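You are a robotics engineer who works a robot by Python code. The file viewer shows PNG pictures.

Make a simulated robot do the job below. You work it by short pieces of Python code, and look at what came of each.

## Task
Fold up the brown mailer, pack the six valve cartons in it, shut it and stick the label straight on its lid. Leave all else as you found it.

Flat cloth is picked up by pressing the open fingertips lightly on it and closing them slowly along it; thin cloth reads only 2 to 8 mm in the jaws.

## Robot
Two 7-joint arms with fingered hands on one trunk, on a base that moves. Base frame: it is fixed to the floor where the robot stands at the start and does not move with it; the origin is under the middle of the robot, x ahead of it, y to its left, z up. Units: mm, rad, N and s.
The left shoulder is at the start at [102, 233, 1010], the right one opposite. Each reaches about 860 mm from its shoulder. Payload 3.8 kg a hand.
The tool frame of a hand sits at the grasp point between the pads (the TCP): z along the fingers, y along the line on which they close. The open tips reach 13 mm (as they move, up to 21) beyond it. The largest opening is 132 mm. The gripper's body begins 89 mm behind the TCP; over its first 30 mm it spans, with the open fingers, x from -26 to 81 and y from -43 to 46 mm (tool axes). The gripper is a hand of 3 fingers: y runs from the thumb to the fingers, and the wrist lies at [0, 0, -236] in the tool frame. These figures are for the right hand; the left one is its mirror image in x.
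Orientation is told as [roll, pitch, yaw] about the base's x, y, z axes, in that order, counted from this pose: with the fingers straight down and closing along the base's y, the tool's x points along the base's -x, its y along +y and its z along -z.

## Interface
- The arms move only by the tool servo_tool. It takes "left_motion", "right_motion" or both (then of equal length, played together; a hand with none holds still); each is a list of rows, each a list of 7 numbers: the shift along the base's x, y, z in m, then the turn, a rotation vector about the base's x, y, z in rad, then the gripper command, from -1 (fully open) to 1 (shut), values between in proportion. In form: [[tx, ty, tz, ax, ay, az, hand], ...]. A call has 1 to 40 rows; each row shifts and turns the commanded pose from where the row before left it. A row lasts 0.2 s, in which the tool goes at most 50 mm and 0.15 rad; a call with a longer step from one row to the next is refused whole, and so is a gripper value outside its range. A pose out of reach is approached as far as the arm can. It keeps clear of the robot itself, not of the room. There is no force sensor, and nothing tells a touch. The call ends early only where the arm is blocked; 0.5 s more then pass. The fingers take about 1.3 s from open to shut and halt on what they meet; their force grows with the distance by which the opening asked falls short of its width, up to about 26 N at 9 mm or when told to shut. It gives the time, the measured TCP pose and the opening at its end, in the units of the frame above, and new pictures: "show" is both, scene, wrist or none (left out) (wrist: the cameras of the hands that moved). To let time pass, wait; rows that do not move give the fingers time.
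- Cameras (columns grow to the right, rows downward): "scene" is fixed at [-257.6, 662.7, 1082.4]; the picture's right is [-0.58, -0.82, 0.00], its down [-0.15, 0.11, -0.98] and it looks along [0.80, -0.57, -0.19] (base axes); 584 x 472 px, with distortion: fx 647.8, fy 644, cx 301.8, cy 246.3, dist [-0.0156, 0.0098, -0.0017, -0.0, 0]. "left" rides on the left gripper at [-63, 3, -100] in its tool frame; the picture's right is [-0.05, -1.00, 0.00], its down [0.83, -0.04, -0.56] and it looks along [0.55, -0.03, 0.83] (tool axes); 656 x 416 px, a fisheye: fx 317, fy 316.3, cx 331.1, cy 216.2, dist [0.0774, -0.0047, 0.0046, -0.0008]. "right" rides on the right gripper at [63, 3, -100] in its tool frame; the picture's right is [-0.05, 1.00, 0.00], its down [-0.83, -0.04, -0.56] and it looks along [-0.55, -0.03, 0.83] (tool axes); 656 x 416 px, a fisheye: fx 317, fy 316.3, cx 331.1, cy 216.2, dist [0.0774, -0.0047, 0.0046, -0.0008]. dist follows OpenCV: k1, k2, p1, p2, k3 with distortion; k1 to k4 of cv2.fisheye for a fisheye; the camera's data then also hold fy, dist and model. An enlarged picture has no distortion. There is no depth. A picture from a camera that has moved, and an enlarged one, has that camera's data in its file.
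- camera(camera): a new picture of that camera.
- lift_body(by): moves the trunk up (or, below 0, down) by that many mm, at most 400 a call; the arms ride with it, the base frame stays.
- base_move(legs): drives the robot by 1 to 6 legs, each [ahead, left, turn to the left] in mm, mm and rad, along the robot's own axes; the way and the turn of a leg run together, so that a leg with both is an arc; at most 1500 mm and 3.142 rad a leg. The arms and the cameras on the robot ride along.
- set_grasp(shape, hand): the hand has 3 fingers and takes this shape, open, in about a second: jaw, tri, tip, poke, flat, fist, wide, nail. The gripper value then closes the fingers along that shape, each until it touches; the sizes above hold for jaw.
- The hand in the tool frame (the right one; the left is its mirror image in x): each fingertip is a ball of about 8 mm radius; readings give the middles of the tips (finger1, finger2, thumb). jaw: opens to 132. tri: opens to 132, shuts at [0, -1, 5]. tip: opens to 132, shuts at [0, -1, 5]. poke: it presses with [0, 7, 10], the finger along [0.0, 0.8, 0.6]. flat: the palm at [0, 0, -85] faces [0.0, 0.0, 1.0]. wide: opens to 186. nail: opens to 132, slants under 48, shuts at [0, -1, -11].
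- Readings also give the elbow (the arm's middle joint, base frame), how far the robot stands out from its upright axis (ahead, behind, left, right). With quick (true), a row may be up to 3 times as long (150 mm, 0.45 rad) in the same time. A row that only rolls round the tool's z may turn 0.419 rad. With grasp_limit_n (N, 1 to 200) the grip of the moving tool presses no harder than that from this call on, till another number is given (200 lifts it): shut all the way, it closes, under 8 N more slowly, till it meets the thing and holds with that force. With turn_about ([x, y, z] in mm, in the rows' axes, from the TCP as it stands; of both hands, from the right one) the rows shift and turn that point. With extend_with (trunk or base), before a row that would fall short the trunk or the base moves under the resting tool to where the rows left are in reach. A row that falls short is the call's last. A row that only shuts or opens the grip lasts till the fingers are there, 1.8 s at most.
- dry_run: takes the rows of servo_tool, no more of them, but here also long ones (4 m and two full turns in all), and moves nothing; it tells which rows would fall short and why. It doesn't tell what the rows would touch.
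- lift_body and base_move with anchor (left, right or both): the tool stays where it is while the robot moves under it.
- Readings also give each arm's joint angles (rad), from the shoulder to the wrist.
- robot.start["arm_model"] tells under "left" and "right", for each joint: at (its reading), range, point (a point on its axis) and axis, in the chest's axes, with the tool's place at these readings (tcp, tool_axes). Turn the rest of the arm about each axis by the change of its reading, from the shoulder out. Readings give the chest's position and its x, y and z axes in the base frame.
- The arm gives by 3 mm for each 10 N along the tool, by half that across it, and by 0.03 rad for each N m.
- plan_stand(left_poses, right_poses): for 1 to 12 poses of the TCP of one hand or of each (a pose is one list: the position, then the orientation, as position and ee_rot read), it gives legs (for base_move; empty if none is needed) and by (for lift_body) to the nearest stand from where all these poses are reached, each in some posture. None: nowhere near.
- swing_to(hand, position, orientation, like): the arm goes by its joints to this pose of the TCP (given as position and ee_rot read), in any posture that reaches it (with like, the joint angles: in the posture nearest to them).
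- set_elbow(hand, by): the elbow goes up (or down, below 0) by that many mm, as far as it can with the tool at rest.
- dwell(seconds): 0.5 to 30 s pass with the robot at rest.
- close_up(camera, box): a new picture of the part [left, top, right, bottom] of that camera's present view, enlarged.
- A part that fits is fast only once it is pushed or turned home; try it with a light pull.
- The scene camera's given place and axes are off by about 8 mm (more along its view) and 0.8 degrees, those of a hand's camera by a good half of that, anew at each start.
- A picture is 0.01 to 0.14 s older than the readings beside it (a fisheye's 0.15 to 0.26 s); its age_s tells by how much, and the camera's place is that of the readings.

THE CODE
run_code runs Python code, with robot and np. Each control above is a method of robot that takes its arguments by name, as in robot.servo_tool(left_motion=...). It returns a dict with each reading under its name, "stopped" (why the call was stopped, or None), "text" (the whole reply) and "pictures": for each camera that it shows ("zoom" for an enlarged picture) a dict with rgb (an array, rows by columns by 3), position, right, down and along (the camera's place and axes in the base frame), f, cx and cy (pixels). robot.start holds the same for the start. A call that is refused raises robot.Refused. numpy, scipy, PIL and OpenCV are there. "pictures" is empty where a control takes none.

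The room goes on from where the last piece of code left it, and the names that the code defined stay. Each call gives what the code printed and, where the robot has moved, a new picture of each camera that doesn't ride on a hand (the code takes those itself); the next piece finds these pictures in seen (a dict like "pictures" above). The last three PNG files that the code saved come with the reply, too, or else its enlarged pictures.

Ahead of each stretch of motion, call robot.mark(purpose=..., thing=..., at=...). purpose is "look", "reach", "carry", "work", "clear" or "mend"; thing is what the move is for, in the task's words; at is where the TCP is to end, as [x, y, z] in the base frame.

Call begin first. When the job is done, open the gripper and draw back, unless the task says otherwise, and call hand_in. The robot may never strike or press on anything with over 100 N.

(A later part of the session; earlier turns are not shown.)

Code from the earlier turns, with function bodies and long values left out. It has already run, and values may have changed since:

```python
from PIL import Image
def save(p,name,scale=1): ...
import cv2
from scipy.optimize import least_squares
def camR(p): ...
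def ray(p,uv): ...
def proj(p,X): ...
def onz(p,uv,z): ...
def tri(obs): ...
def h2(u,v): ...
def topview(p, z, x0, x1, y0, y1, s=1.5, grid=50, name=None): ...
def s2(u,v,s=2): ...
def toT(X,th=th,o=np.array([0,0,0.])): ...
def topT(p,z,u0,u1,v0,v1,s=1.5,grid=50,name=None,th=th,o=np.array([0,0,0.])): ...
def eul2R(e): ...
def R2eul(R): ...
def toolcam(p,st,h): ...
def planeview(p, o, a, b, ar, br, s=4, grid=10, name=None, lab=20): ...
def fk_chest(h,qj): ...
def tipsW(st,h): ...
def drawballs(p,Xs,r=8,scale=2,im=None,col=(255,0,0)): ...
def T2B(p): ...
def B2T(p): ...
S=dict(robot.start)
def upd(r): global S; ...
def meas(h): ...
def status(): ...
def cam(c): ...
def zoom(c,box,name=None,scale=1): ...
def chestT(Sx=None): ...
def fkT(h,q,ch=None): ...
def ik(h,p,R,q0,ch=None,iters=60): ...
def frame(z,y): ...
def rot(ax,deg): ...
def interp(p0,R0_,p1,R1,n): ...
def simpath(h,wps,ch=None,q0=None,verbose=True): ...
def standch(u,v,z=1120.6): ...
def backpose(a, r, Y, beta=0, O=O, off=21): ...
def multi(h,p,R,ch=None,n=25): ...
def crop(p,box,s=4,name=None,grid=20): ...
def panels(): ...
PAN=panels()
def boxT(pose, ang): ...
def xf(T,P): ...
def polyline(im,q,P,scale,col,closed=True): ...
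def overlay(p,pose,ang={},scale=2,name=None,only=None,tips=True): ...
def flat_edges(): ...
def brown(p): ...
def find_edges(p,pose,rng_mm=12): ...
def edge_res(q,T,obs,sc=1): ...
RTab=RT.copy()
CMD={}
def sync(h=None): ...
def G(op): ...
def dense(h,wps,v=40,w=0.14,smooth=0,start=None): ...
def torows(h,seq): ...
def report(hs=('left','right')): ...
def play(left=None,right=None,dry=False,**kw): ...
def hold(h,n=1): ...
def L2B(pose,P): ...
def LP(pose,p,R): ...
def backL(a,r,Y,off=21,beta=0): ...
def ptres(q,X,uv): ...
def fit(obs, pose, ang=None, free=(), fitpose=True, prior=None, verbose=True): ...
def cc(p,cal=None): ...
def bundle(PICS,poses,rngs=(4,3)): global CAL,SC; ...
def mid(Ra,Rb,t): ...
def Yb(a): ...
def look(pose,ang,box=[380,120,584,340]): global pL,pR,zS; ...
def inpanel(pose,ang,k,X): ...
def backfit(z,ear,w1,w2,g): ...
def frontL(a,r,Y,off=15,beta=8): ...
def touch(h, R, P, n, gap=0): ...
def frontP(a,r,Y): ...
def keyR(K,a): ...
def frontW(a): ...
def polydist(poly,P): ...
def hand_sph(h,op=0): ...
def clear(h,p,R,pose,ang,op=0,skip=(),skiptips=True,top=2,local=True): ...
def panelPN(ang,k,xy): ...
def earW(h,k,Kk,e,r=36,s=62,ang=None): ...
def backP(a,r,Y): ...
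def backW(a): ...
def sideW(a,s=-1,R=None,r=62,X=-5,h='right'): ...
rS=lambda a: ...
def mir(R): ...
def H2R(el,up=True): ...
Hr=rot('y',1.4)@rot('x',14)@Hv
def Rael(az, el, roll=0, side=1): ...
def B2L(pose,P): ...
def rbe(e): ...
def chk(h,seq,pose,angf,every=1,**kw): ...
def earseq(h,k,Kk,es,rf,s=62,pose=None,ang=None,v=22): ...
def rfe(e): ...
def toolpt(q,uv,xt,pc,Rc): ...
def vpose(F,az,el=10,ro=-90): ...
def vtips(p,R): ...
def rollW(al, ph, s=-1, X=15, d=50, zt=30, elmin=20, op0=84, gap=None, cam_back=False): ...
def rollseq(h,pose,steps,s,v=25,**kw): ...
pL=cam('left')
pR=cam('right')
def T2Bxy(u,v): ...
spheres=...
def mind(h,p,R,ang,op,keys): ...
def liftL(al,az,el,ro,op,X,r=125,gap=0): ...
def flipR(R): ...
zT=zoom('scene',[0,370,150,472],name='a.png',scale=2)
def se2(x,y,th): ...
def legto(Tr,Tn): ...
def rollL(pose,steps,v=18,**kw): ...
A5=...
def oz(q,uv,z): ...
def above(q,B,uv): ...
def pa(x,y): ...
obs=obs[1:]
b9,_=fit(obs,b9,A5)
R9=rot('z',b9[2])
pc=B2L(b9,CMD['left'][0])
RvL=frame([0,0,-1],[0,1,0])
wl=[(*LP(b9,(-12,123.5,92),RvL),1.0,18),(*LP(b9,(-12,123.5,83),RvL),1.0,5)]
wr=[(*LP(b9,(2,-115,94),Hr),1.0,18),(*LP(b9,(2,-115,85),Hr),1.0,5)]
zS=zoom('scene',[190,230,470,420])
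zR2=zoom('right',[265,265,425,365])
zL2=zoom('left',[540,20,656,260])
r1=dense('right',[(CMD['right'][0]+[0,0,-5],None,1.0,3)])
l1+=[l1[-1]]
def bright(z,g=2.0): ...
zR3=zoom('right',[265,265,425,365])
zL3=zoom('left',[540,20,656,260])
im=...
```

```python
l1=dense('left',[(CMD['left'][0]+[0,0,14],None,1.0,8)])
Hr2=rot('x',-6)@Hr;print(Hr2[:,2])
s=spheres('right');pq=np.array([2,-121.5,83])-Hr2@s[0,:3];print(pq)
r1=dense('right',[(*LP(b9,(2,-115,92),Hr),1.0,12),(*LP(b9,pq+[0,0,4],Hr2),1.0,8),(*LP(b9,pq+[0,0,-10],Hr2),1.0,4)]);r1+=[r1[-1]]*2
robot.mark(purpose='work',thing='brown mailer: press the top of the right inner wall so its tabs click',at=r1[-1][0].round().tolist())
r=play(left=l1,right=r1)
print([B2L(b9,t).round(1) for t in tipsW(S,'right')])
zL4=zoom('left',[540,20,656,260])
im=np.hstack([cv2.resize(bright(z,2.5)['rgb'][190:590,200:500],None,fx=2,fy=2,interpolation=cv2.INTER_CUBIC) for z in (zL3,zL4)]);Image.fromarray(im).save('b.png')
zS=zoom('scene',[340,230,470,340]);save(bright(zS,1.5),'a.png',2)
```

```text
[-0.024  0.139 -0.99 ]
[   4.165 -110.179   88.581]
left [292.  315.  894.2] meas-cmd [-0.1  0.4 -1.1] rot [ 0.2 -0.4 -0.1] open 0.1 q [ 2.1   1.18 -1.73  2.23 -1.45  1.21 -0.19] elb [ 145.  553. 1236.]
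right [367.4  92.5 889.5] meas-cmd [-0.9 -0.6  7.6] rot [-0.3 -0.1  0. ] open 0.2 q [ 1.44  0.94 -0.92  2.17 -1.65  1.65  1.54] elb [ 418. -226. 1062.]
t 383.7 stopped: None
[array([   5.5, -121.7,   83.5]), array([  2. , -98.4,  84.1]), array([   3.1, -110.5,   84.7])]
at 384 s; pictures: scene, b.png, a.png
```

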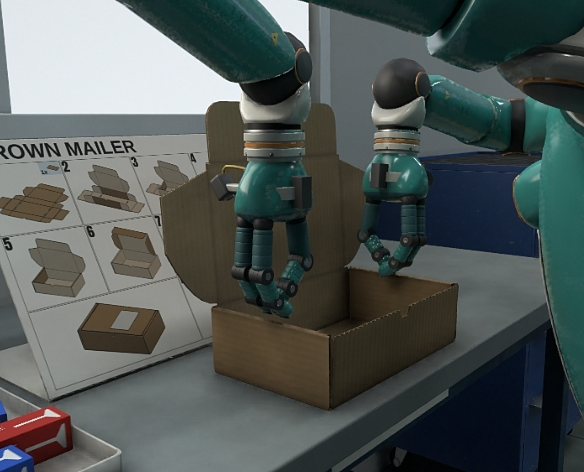

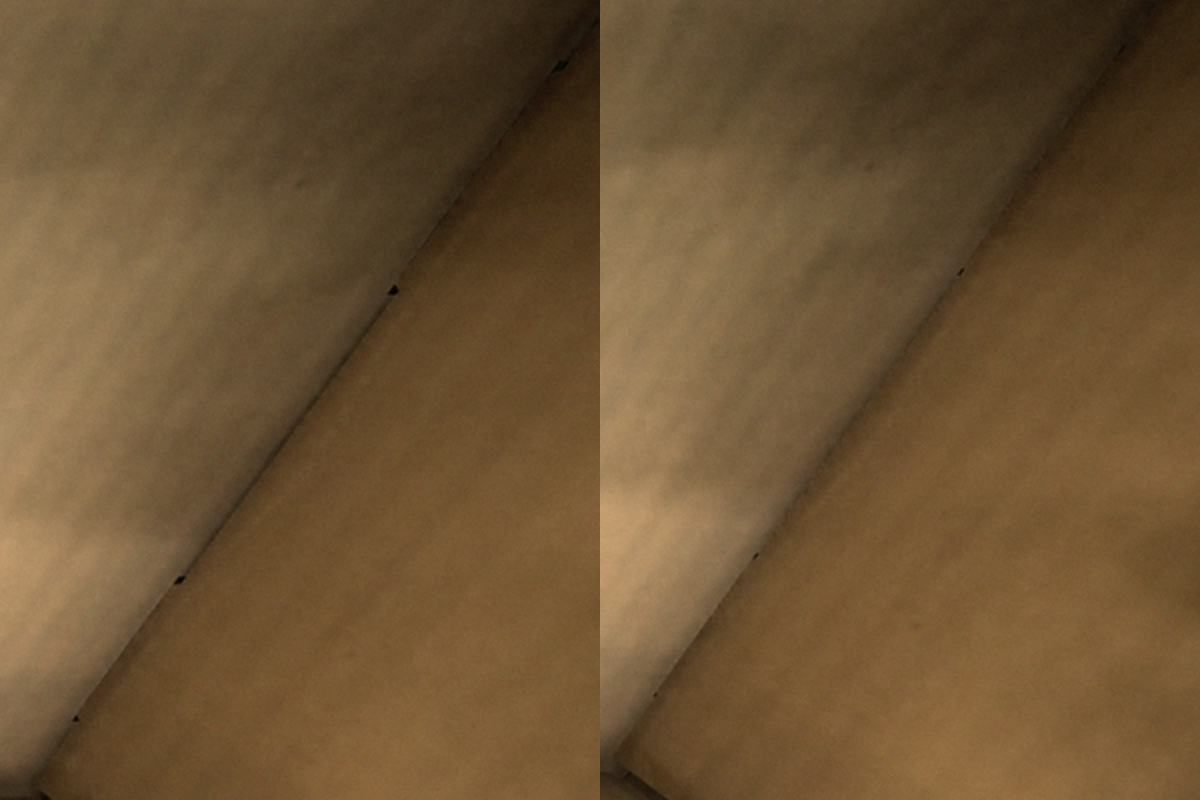

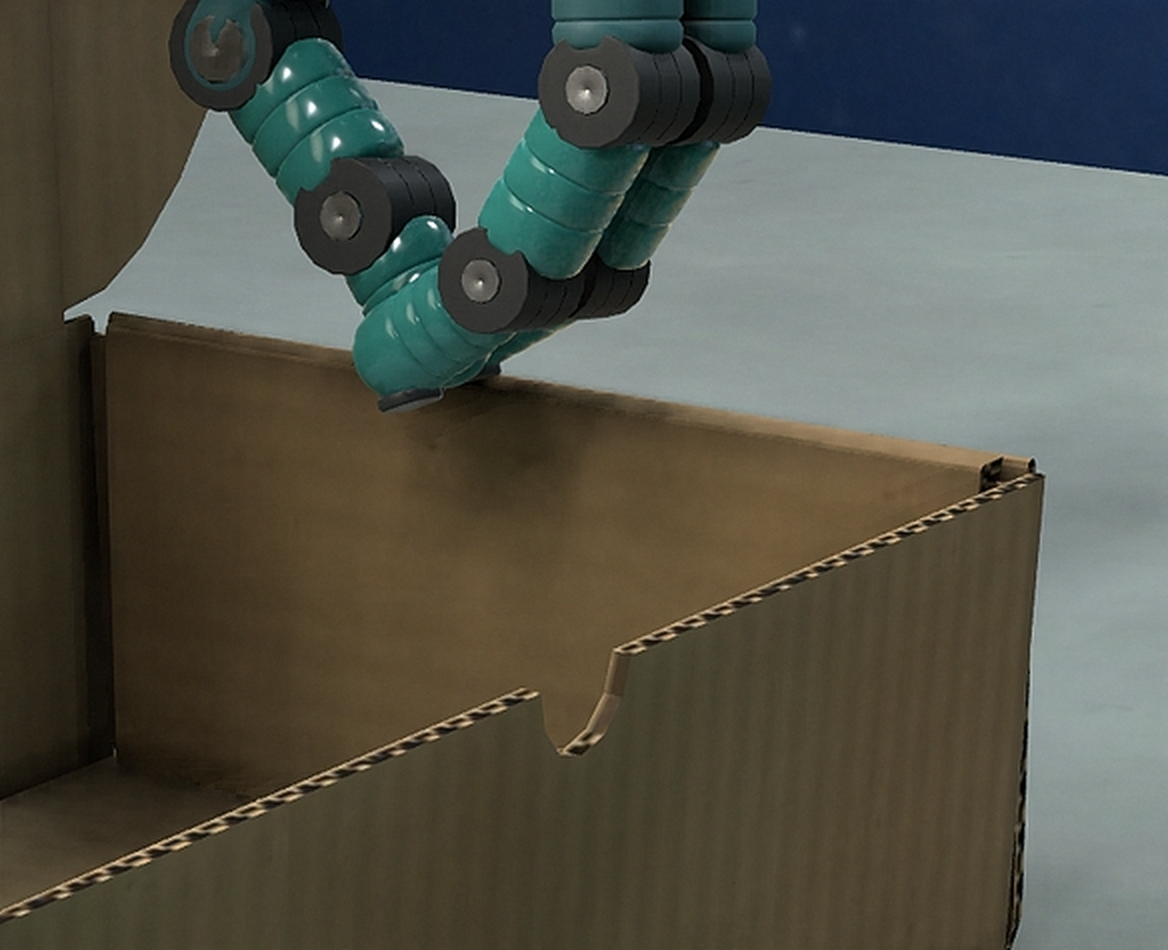

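```python
zR4=zoom('right',[265,265,425,365]);save(bright(zR4,1.5),'c.png',1.5)
def TP(u,v,z): return np.r_[T2Bxy(u,v),z]
def Rhand(camdir,tilt=0):
    # left hand down, camera toward azimuth camdir (deg, base); tilt>0 leans the hand's body away from the camera
    R=rot('z',camdir)@RvL;return R@rot('y',-tilt)
Rv1=Rhand(105.2,10);print(Rv1.round(2))
def RelR(el): e=np.radians(el);return frame([0,np.cos(e),-np.sin(e)],[-1,0,0])
wr=[(*LP(b9,(3,-113,112),Hr2),1.0,15),(*LP(b9,(0,-160,142),RelR(74)),G(30)),(*LP(b9,(0,-220,155),RelR(64)),G(44))]
r1=dense('right',wr,smooth=1)
Rc=CMD['left'][1]
wl=[(L2B(b9,(-12,130,120)),mid(Rc,Rv1,.08),G(10),25),(TP(385,360,955),mid(Rc,Rv1,.45),G(40)),(TP(425,545,945),Rv1,G(48))]
l1=dense('left',wl,smooth=2)
chk('left',l1,b9,A5,skiptips=False,every=2)
r=play(left=l1,right=r1,dry=True)
```

```text
[[ 0.26 -0.97 -0.05]
 [-0.95 -0.26  0.17]
 [-0.17  0.   -0.98]]
0 [-12. 128. 106.] [(16, 'topL', 'tip2'), (17, 'inL', 'tipT')]
2 [ -8. 157. 126.] [(30, 'wL', 'cam'), (36, 'topL', 'tipT')]
4 [  0. 206. 139.] [(56, 'wL', 'cam'), (70, 'outL', 'tipT')]
6 [  9. 257. 149.] [(50, 'wL', 'pipT'), (96, 'lid', 'pipT')]
8 [ 20. 309. 149.] [(84, 'wL', 'pipT'), (139, 'table', 'tipT')]
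10 [ 31. 362. 146.] [(137, 'table', 'tip2'), (141, 'wL', 'pipT')]
12 [ 42. 415. 143.] [(133, 'table', 'tip2'), (180, 'wL', 'blk')]
13 [ 48. 442. 142.] [(131, 'table', 'tip2'), (199, 'wL', 'blk')]
14 rows; dry: every row is in reach
left fingertips at the last pose, as now bent (base frame): [[263.0, 650.0, 944.0], [270.0, 627.0, 940.0], [268.0, 639.0, 944.0]]
right fingertips at the last pose, as now bent (base frame): [[398.0, -24.0, 952.0], [388.0, -3.0, 961.0], [393.0, -14.0, 957.0]]
at 384 s; pictures: scene, c.png
```

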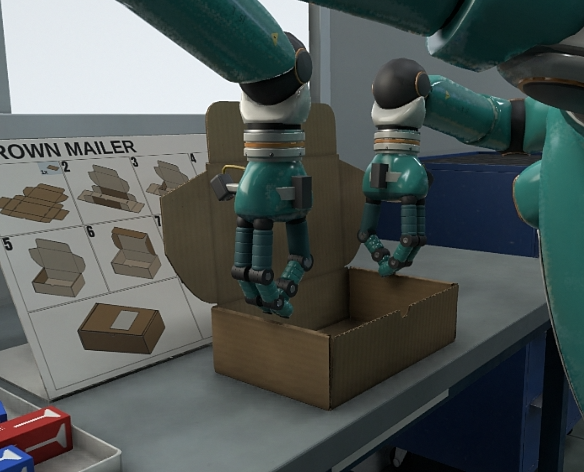

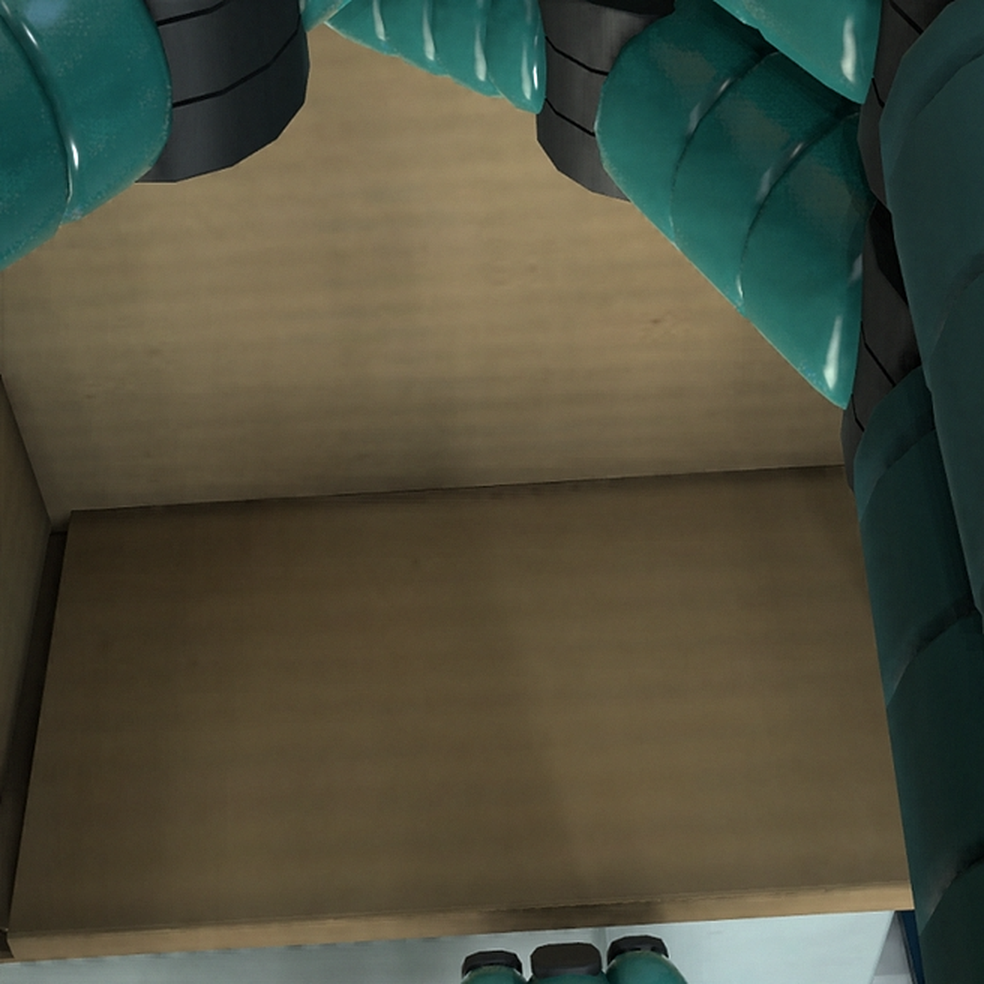

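```python
robot.mark(purpose='reach',thing='valve cartons in the tray',at=l1[-1][0].round().tolist())
r=play(left=l1,right=r1)
pT=cam('left');save(pT,'a.png',2);pR=cam('right');overlay(pR,b9,A5,name='b.png');
```

```text
left [268.4 639.  945.1] meas-cmd [1.2 1.6 0.1] rot [ 0.2 -0.2  0.2] open 46.6 q [ 2.14  1.7  -1.87  1.8  -1.46  1.43  0.44] elb [ -17.  609. 1232.]
right [392.4 -14.4 958.3] meas-cmd [-0.3 -0.4  0. ] rot [-0.1 -0.2 -0.1] open 43.8 q [ 1.03  1.51 -0.44  2.26 -1.24  1.32  1.07] elb [ 324. -394. 1125.]
t 387.5 stopped: None
at 388 s; pictures: scene, a.png, b.png
```

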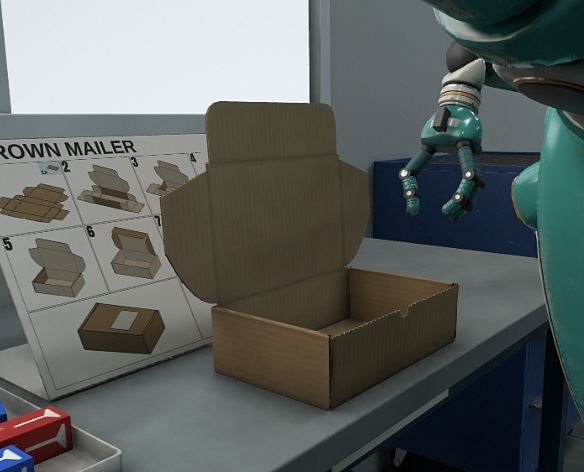

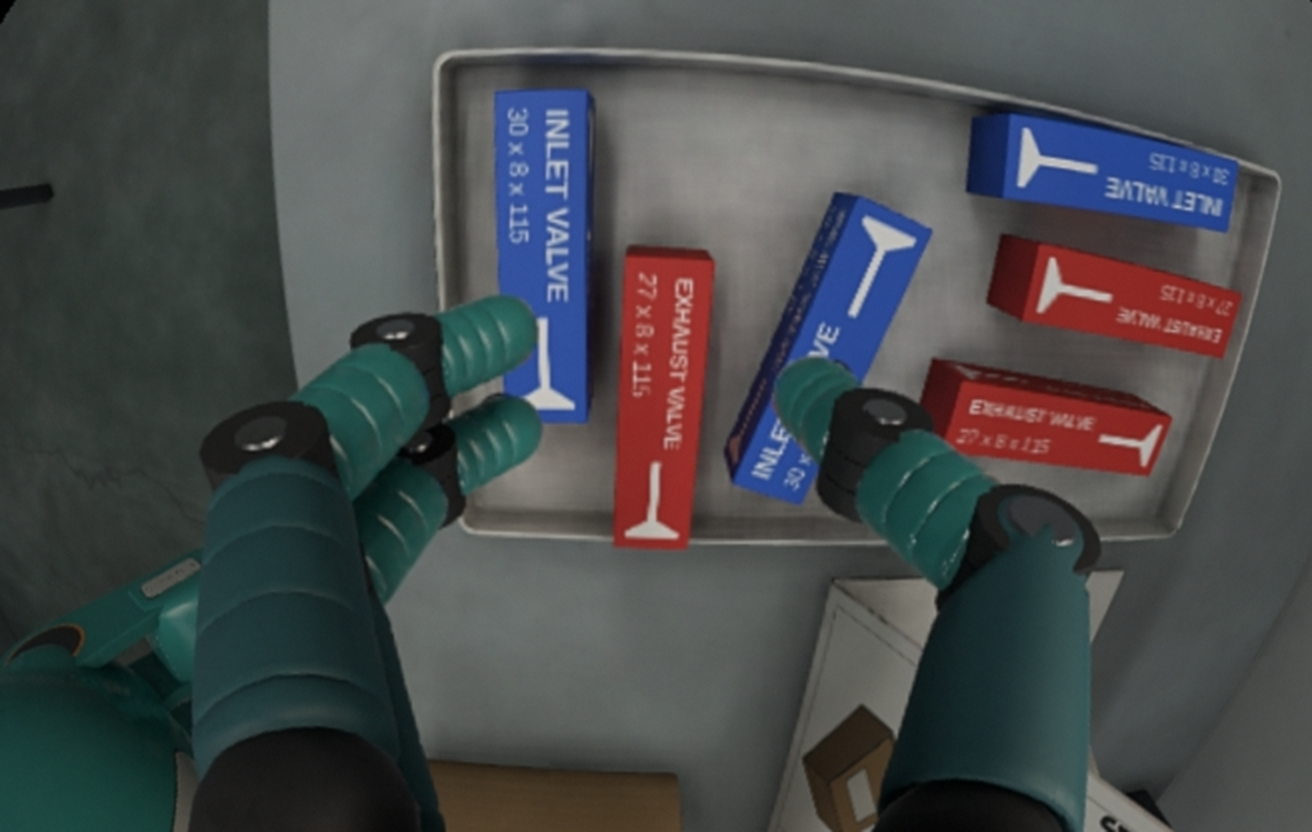

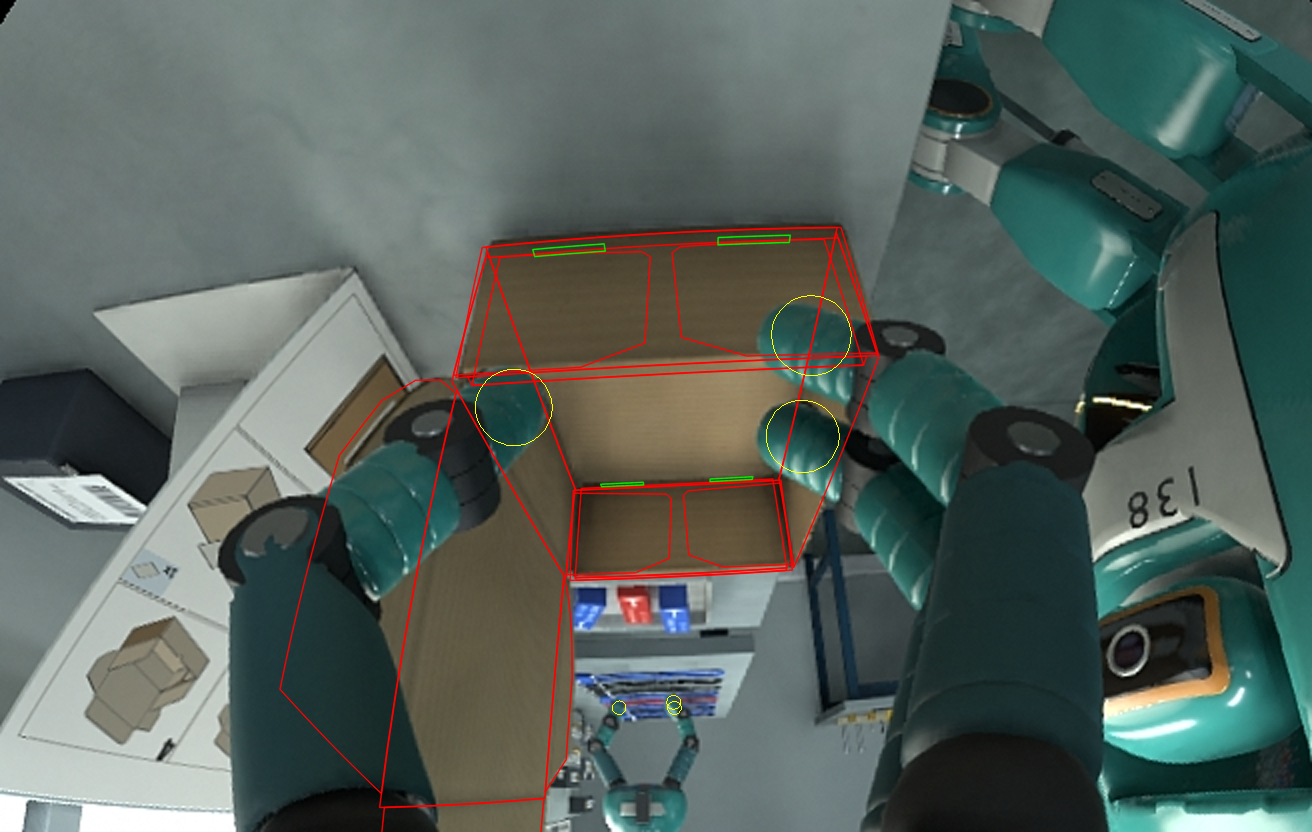

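```python
zA=zoom('left',[225,25,485,285],'a.png',2);zB=zoom('left',[445,40,645,250],'b.png',2)
zLab=zoom('right',[0,170,110,280],'c.png',2)
```

```text
at 388 s; pictures: a.png, b.png, c.png
```

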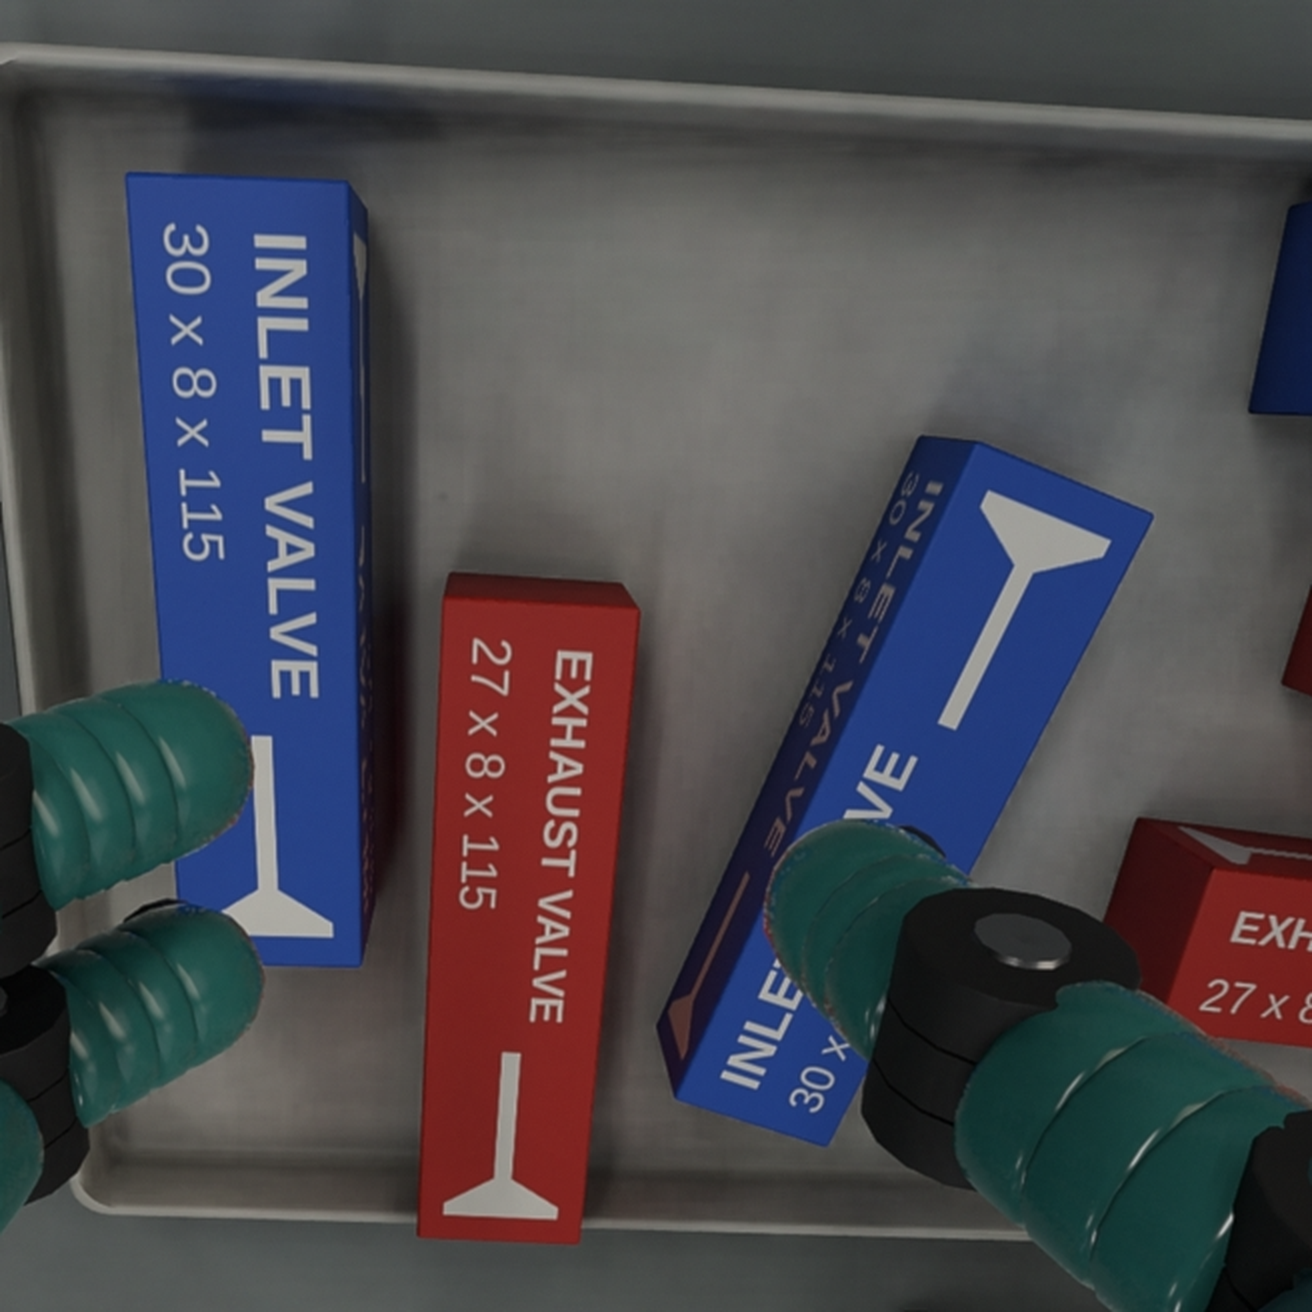

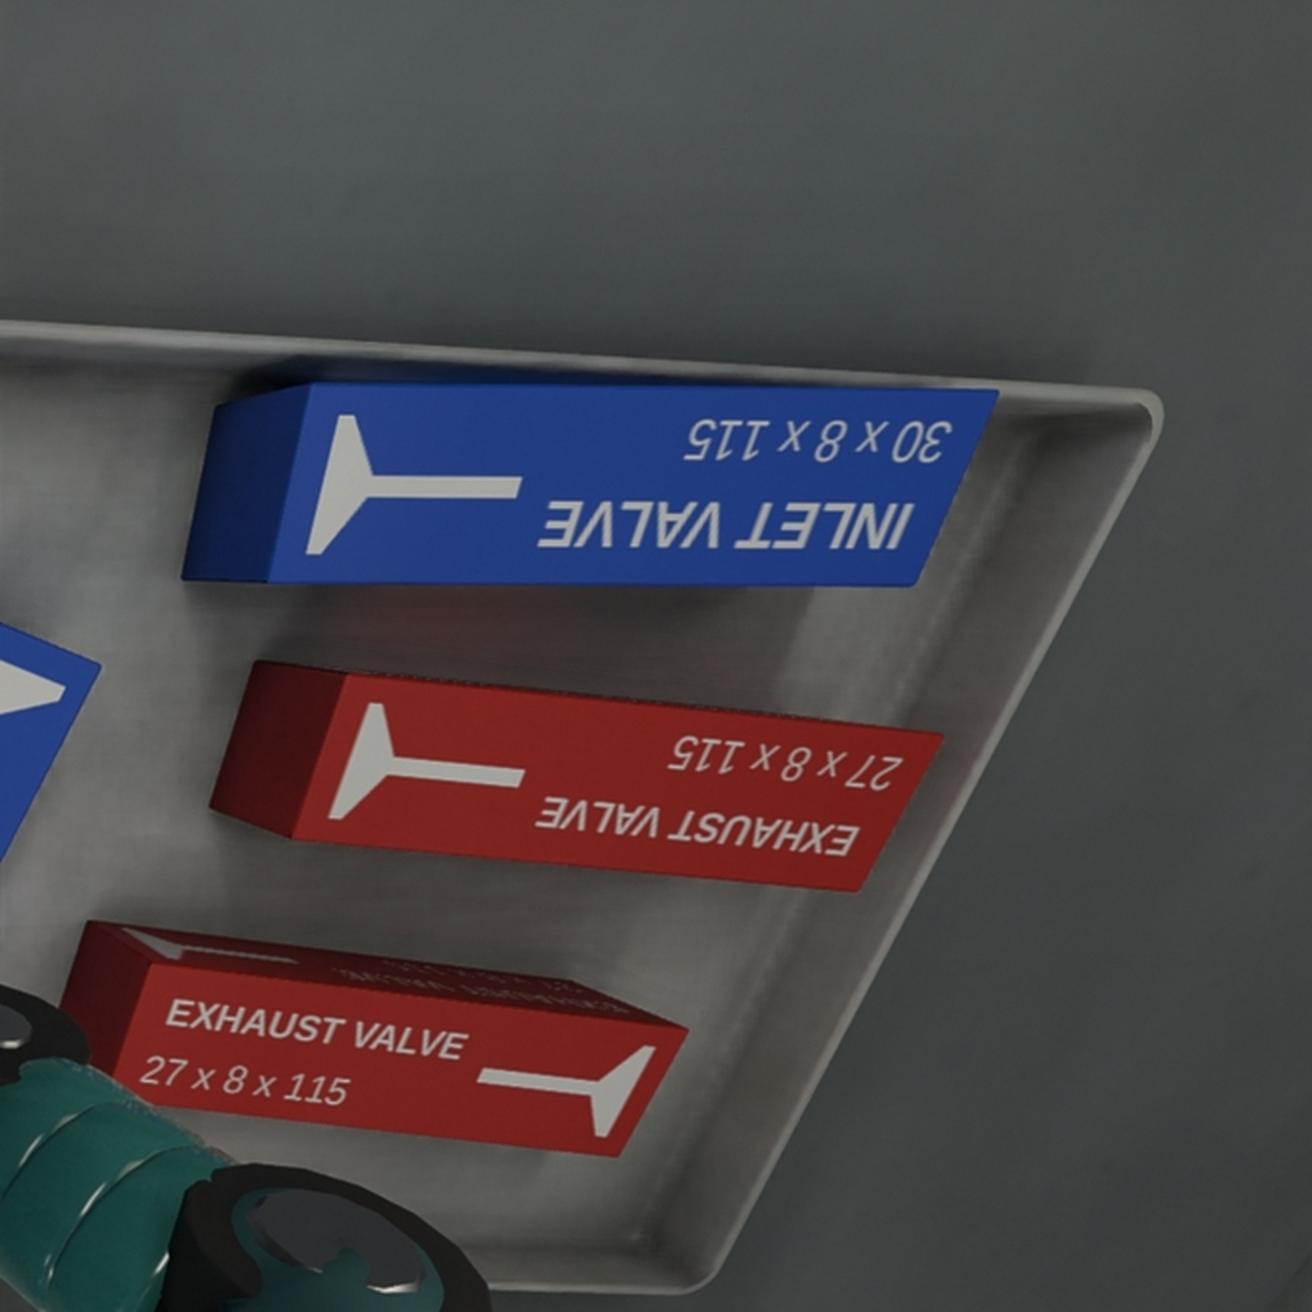

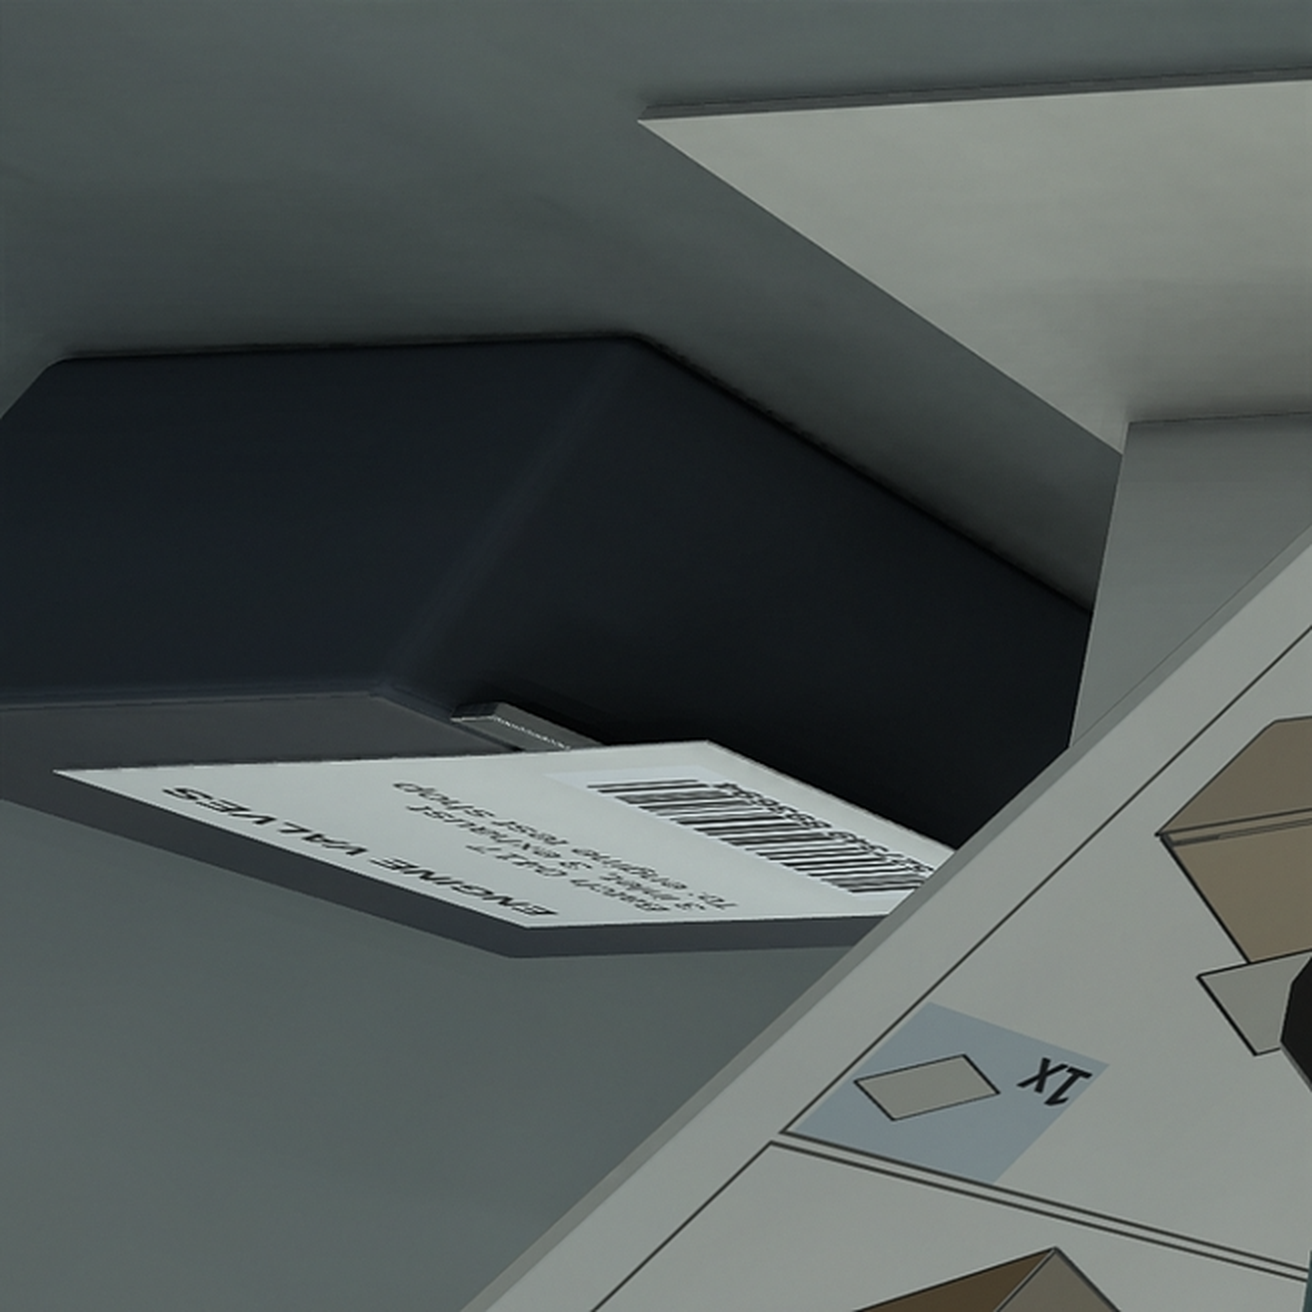

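```python
# corner code: (sl,sw,top): sl along the long axis a, sw along b (a turned +90), in table frame
co={1:[(zA,(1,1,1),(126,173)),(zA,(1,-1,1),(349,181)),(zA,(-1,-1,1),(360,966)),(zA,(1,-1,0),(367,209)),(zT,(-1,-1,1),(92,662)),(zT,(-1,1,1),(254,761))],
2:[(zA,(1,1,1),(444,597)),(zA,(1,-1,1),(639,608)),(zA,(-1,-1,1),(579,1243)),(zA,(-1,1,1),(418,1236)),(zA,(1,1,0),(450,575)),(zA,(1,-1,0),(624,583)),(zT,(-1,-1,1),(403,354)),(zT,(-1,1,1),(547,432))],
3:[(zA,(1,1,1),(977,441)),(zA,(1,-1,1),(1153,515)),(zA,(-1,-1,1),(826,1146)),(zA,(-1,1,1),(678,1097)),(zA,(1,1,0),(918,437)),(zA,(-1,1,0),(657,1027))],
4:[(zB,(-1,1,1),(152,965)),(zB,(1,1,1),(688,1029)),(zB,(1,-1,1),(617,1157)),(zB,(-1,1,0),(90,920))],
5:[(zB,(-1,1,1),(346,673)),(zB,(1,1,1),(945,734)),(zB,(1,-1,1),(858,891)),(zB,(-1,-1,1),(292,838)),(zB,(-1,1,0),(256,661)),(zB,(-1,-1,0),(209,806))],
6:[(zB,(-1,1,1),(312,382)),(zB,(1,1,1),(999,390)),(zB,(1,-1,1),(915,586)),(zB,(-1,-1,1),(269,583)),(zB,(-1,1,0),(216,405)),(zB,(-1,-1,0),(181,580))]}
def cpt(c,dim,z0,code):
    th=np.radians(c[2]);a=np.array([np.cos(th),np.sin(th)]);b=np.array([-a[1],a[0]])
    uv=np.array(c[:2])+a*code[0]*dim[0]/2+b*code[1]*dim[1]/2
    return TP(uv[0],uv[1],z0+code[2]*dim[2])
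x0=np.r_[120,32,32,803,395,555,90,438,497,90,510,515,70,620,480,0,650,545,0,640,600,0]
def f(x):
    r=[]
    for i,ob in co.items():
        for pic,code,uv in ob:
            r.append(np.ravel(ptres(cc(pic),cpt(x[1+3*i:4+3*i],x[:3],x[3],code),np.array(uv)/2))*(0.5 if pic is zT else 1))
    r.append([(x[3]-803)*1.0]);return np.concatenate(r)
s_=least_squares(f,x0);print(s_.x[:4].round(1));CT={i:s_.x[1+3*i:4+3*i].copy() for i in co};CD=s_.x[:3];CZ=s_.x[3]
for i in CT: print(i,CT[i].round(1))
print(np.abs(s_.fun).max().round(1),s_.fun.round(1))
for nm,z,uv in (('rim FL',zA,(15,55)),('rim FR',zA,(85,1205)),('rim BL',zB,(1158,398)),('rim BR',zB,(712,1285))):
    print(nm,(oz(cc(z),np.array(uv)/2,824)@RTab).round())
for nm,uv,z in (('board foot FL',(835,581),803),('board foot BL',(1122,572),803)):
    print(nm,(oz(cc(pT),np.array(uv)/2,z)@RTab).round())
```

```text
[121.   31.5  33.1 804.8]
1 [386.3 554.4  91.2]
2 [431.1 497.1  89.3]
3 [494.8 522.   73. ]
4 [612.3 496.9  -4.5]
5 [635.5 558.1  -2.5]
6 [615.  610.    2.6]
2.1 [ 0.1 -0.3 -0.1 -0.3  0.7 -1.   0.1 -0.3  2.  -0.3  2.1 -0.5  0.1  0.   0.2  0.2  0.4 -0.8  0.6 -0.6  0.1 -0.6 -0.4 -0.2  2.  -0.3  2.1 -0.5 -0.1  0.6 -0.
  0.4  0.5 -0.2 -0.2  0.1 -0.5  0.1  0.1 -1.   0.6  0.1  0.1  0.1  0.  -0.1 -0.6 -0.1  0.8  0.3 -0.1  0.  -0.1 -0.1  0.3  0.2 -0.5 -0.3 -0.4 -0.1  0.6  0.4
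  0.1  0.  -0.1 -0.2  0.1 -0.2 -0.3  0.2 -0.4 -0.3  1.8]
rim FL [351. 630. 824.]
rim FR [345. 432. 824.]
rim BL [721. 631. 824.]
rim BR [727. 434. 824.]
board foot FL [529. 393. 803.]
board foot BL [721. 393. 803.]
at 388 s; pictures: none, as the robot has not moved
```

```python
def cgrasp(i,off=20,tilt=0,dz=0,side=0):
    c=CT[i];th=np.radians(c[2]);a=np.array([np.cos(th),np.sin(th)]);b=np.array([-a[1],a[0]])
    uv=c[:2]-a*off+b*side;return TP(uv[0],uv[1],CZ+CD[2]-5+dz),Rhand(c[2]+15.2,tilt)
def cdraw(p,ids,name=None,scale=2,im=None):
    q=cc(p)
    if im is None: im=np.ascontiguousarray(cv2.resize(p['rgb'].astype(np.uint8),None,fx=scale,fy=scale,interpolation=cv2.INTER_CUBIC))
    for i in ids: polyline(im,q,np.array([cpt(CT[i],CD,CZ,k) for k in((1,1,1),(1,-1,1),(-1,-1,1),(-1,1,1))]),scale,(255,255,0))
    if name: Image.fromarray(im).save(name)
    return im
pg,Rg=cgrasp(3,off=18)
l1=dense('left',[(pg+[0,0,48],Rg,G(44),30)])
robot.mark(purpose='reach',thing='valve carton 1 of 6 (inlet)',at=pg.round().tolist())
r=play(left=l1)
pL=cam('left');cdraw(pL,CT,'a.png');
```

```text
left [339.7 614.8 879.8] meas-cmd [-0.3 -0.6 -1. ] rot [ 0.2 -0.1 -0.3] open 44.7 q [ 1.95  1.48 -1.83  1.53 -1.28  1.23  0.02] elb [  58.  602. 1209.]
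t 388.8 stopped: None
at 389 s; pictures: scene, a.png
```

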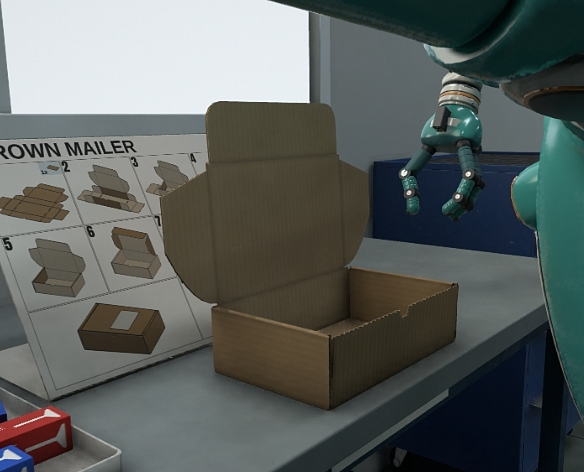

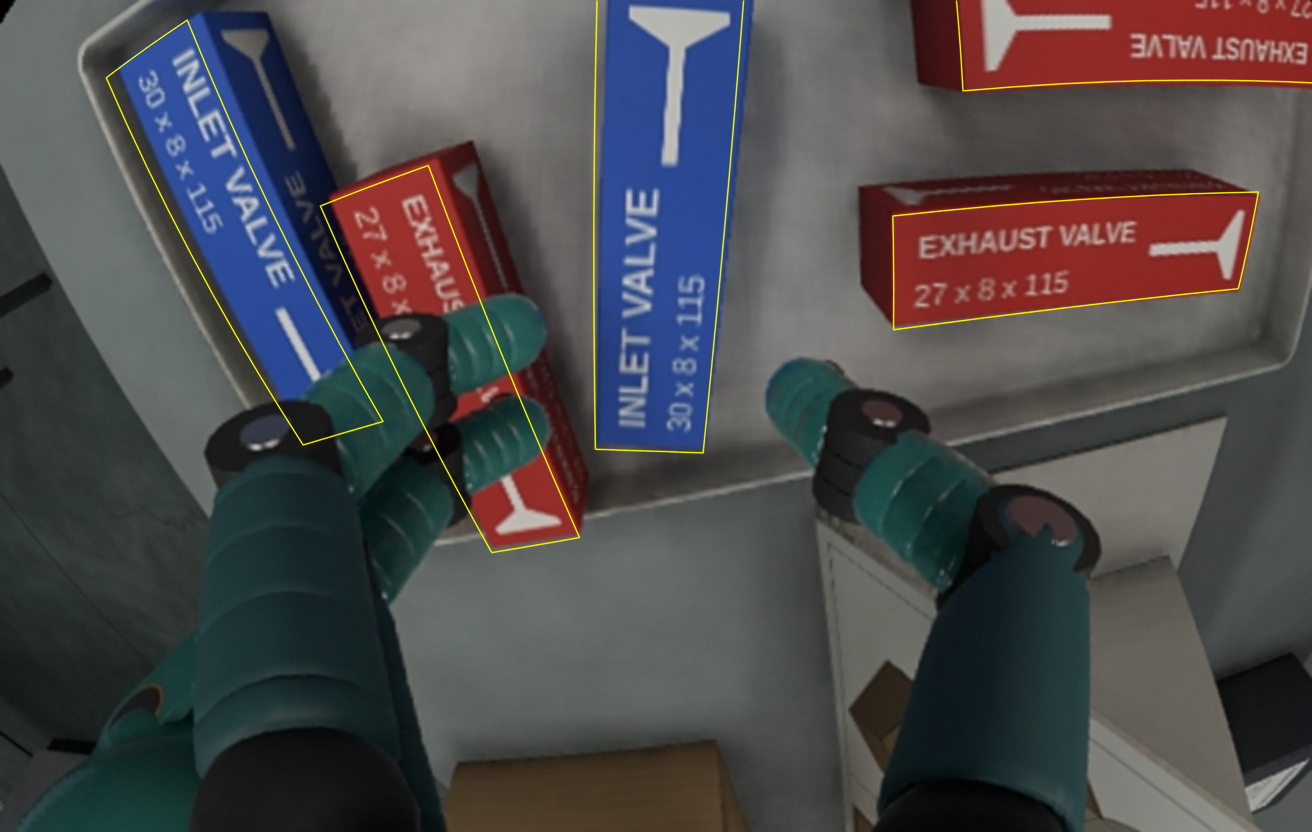

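```python
pT2=pL
co[1]+=[(pT2,(1,1,1),(120,67)),(pT2,(1,-1,1),(197,14))]
co[2]+=[(pT2,(1,1,1),(329,196)),(pT2,(1,-1,1),(434,160)),(pT2,(1,-1,0),(473,142)),(pT2,(-1,-1,1),(580,537))]
co[3]+=[(pT2,(-1,1,1),(597,447)),(pT2,(-1,-1,1),(703,451))]
co[4]+=[(pT2,(-1,1,1),(896,214)),(pT2,(-1,-1,1),(896,327)),(pT2,(1,1,1),(1259,191)),(pT2,(1,-1,1),(1240,288)),(pT2,(-1,1,0),(860,186))]
co[5]+=[(pT2,(-1,-1,1),(966,90))]
def f(x):
    r=[]
    for i,ob in co.items():
        for pic,code,uv in ob:
            r.append(np.ravel(ptres(cc(pic),cpt(x[1+3*i:4+3*i],x[:3],x[3],code),np.array(uv)/2))*(0.3 if pic is zT else 1))
    r.append([(x[3]-803)*0.3]);return np.concatenate(r)
s_=least_squares(f,s_.x);print(s_.x[:4].round(1));CT={i:s_.x[1+3*i:4+3*i].copy() for i in co};CD=s_.x[:3];CZ=s_.x[3]
for i in CT: print(i,CT[i].round(1))
print(np.abs(s_.fun).max().round(1),np.sqrt((s_.fun**2).mean()))
cdraw(pT2,CT,'a.png');
```

```text
[123.2  31.8  31.9 802.9]
1 [386.2 553.8  90.7]
2 [431.3 495.9  88.9]
3 [495.5 521.2  72.9]
4 [615.1 495.7  -4.7]
5 [638.3 557.7  -2.5]
6 [617.5 610.2   2.6]
2.0 0.5965599708692598
at 389 s; pictures: a.png
```

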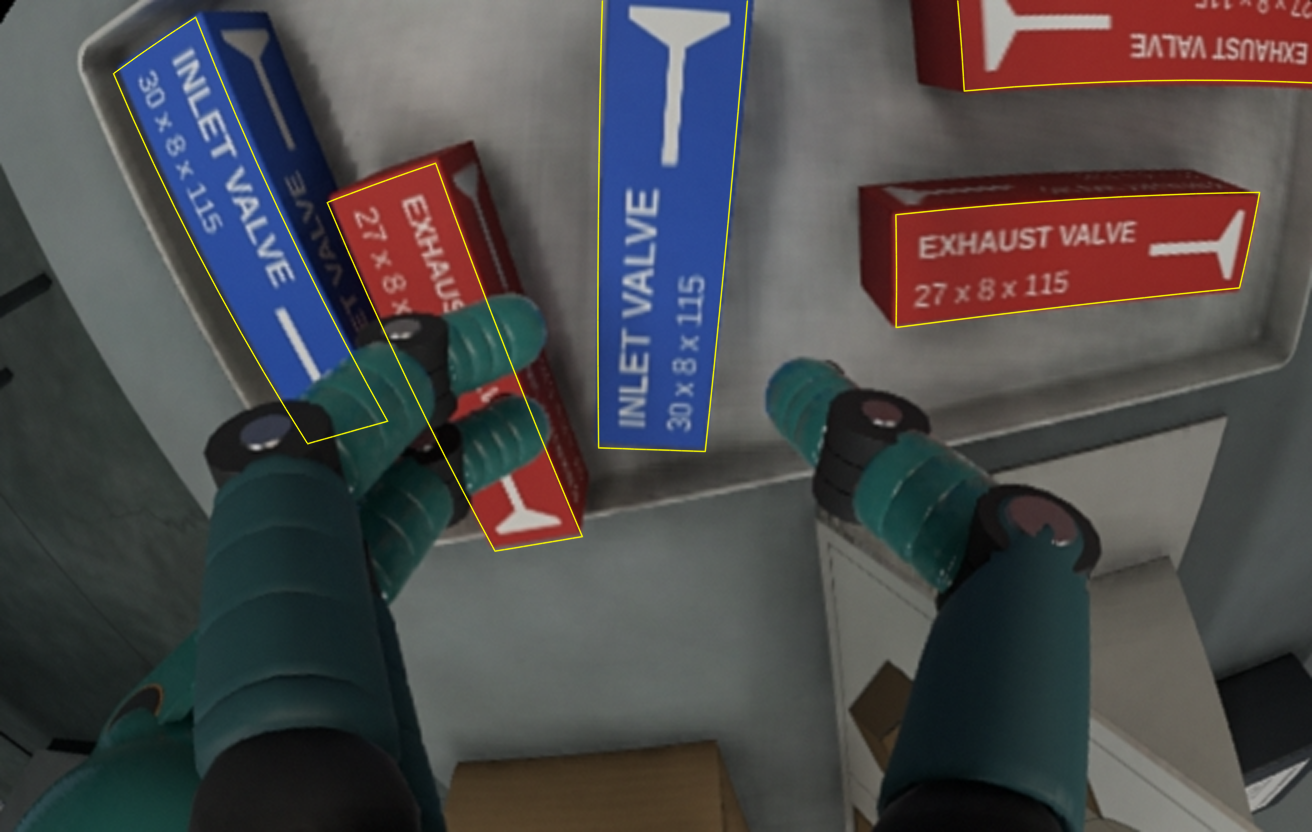

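```python
XC=4;SL=[-56,4,64]
def cclear(p,R,off,pose,ang):
    pts=np.array([[-(off+a),b,27-c] for a in np.linspace(-61.5,61.5,9) for b in(-16,16) for c in(0,32)])
    W=pts@R.T+p;Ts=boxT(pose,ang)
    return min((round(float(polydist(v[3],(W-Ts[k][:3,3])@Ts[k][:3,:3]).min())),k) for k,v in PAN.items())
def boardclear(h,p,R,op):
    s,n=hand_sph(h,op);Cw=(s[:,:3]@R.T+p)@RTab
    o=np.array([531,0,801.]);e=np.array([np.sin(np.radians(23)),0,np.cos(np.radians(23))]);nn=np.array([-e[2],0,e[0]])
    a=(Cw-o)@e;d=(Cw-o)@nn;da=np.maximum(np.maximum(-a,a-315),0);dv=np.maximum(np.maximum(-30-Cw[:,1],Cw[:,1]-398),0)
    D=np.sqrt(da**2+dv**2+d**2)-s[:,3];i=np.argmin(D);return round(float(D[i])),n[i]
def plan_carry(pg,Rg,off,slot,layer,tilt=0,dz=0,via=None):
    Rp=R9@Rhand(0,tilt);zt=27+dz+32*layer-0.5;X=XC-off;Y=SL[slot]
    up=dense('left',[(pg+[0,0,12],Rg,1.0,12),(pg+[0,0,40],Rg,1.0,28)],start=(pg,Rg,1.0))
    w=[(via if via is not None else TP(395,365,940),mid(Rg,Rp,.62),1.0),(L2B(b9,(X-6,min(Y+75,135),134)),Rp,1.0),(L2B(b9,(X,Y,112+10*layer)),Rp,1.0),(L2B(b9,(X,Y,zt+36)),Rp,1.0,30)]
    tr=dense('left',w,v=44,w=0.147,smooth=2,start=up[-1])
    dn=dense('left',[(L2B(b9,(X,Y,zt+10)),Rp,1.0,26),(L2B(b9,(X,Y,zt)),Rp,1.0,6)],start=tr[-1])
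    return up+tr+dn
def chkc(seq,off,op=32,carton=True):
    out=[]
    for i,(p,R,g) in enumerate(seq):
        o=op if carton else (1-g)*66
        out.append((clear('left',p,R,b9,A5,op=o,local=False,skiptips=False,skip=('base',),top=1)[0],boardclear('left',p,R,o),cclear(p,R,off,b9,A5) if carton else None))
    print(len(seq),'rows; hand',sorted(o[0] for o in out if o[0][1]!='table')[:2],'board',min(o[1] for o in out),'carton',sorted(o[2] for o in out if o[2][1]!='base')[:2] if carton else '')
off=14;pg,Rg=cgrasp(3,off=off,side=-1)
dn=dense('left',[(pg+[0,0,18],Rg,G(41),30),(pg,Rg,G(41),10)]);cl=[(pg,Rg,1.0)]*2
ca=plan_carry(pg,Rg,off,0,0);chkc(ca,off)
r=play(left=dn+cl+ca,dry=True)
```

```text
21 rows; hand [(6, 'inR', 'pipT'), (6, 'inR', 'pipT')] board (76, 'pipT') carton [(8, 'wL'), (11, 'wL')]
27 rows; dry: every row is in reach
left fingertips at the last pose, as now bent (base frame): [[344.0, 175.0, 825.0], [321.0, 169.0, 824.0], [349.0, 112.0, 826.0]]
at 389 s; pictures: scene
```

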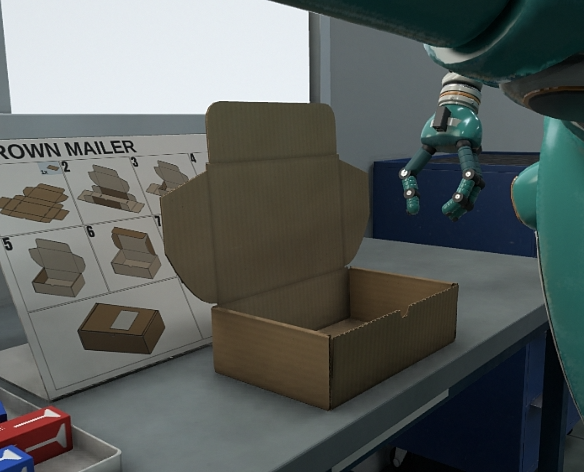

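```python
SL=[-53,7,67]
def plan_carry(pg,Rg,off,slot,layer,tilt=0,dz=0,via=None):
    Rp=R9@Rhand(0,tilt);zt=27+dz+32*layer-0.5;X=XC-off;Y=SL[slot]
    up=dense('left',[(pg+[0,0,12],Rg,1.0,12),(pg+[0,0,40],Rg,1.0,28)],start=(pg,Rg,1.0))
    w=(via or [])+[(TP(362,345,940),mid(Rg,Rp,.68),1.0),(L2B(b9,(X-14,min(Y+70,130),134)),Rp,1.0),(L2B(b9,(X,Y,112+10*layer)),Rp,1.0),(L2B(b9,(X,Y,zt+36)),Rp,1.0,30)]
    tr=dense('left',w,v=44,w=0.147,smooth=2,start=up[-1])
    dn=dense('left',[(L2B(b9,(X,Y,zt+10)),Rp,1.0,26),(L2B(b9,(X,Y,zt)),Rp,1.0,6)],start=tr[-1])
    return up+tr+dn
ca=plan_carry(pg,Rg,off,0,0);chkc(ca,off)
robot.mark(purpose='reach',thing='valve carton 1 of 6 (inlet)',at=pg.round().tolist())
r=play(left=dn+cl,grasp_limit_n=12)
print(S['left_fingertips']);pL=cam('left');cdraw(pL,CT,'a.png');
```

```text
21 rows; hand [(9, 'inR', 'pipT'), (9, 'inR', 'pipT')] board (77, 'pipT') carton [(19, 'back'), (21, 'back')]
left [341.9 619.4 829.3] meas-cmd [-0.2  0.5 -0.5] rot [ 0.2 -0.1 -0. ] open 28.9 q [ 1.87  1.42 -1.88  1.48 -1.28  1.11  0.01] elb [  73.  606. 1192.]
t 391.2 stopped: None
[[-12.0, 23.1, 4.6], [11.5, 22.4, 4.6], [0.1, -21.4, 4.0]]
at 391 s; pictures: scene, a.png
```

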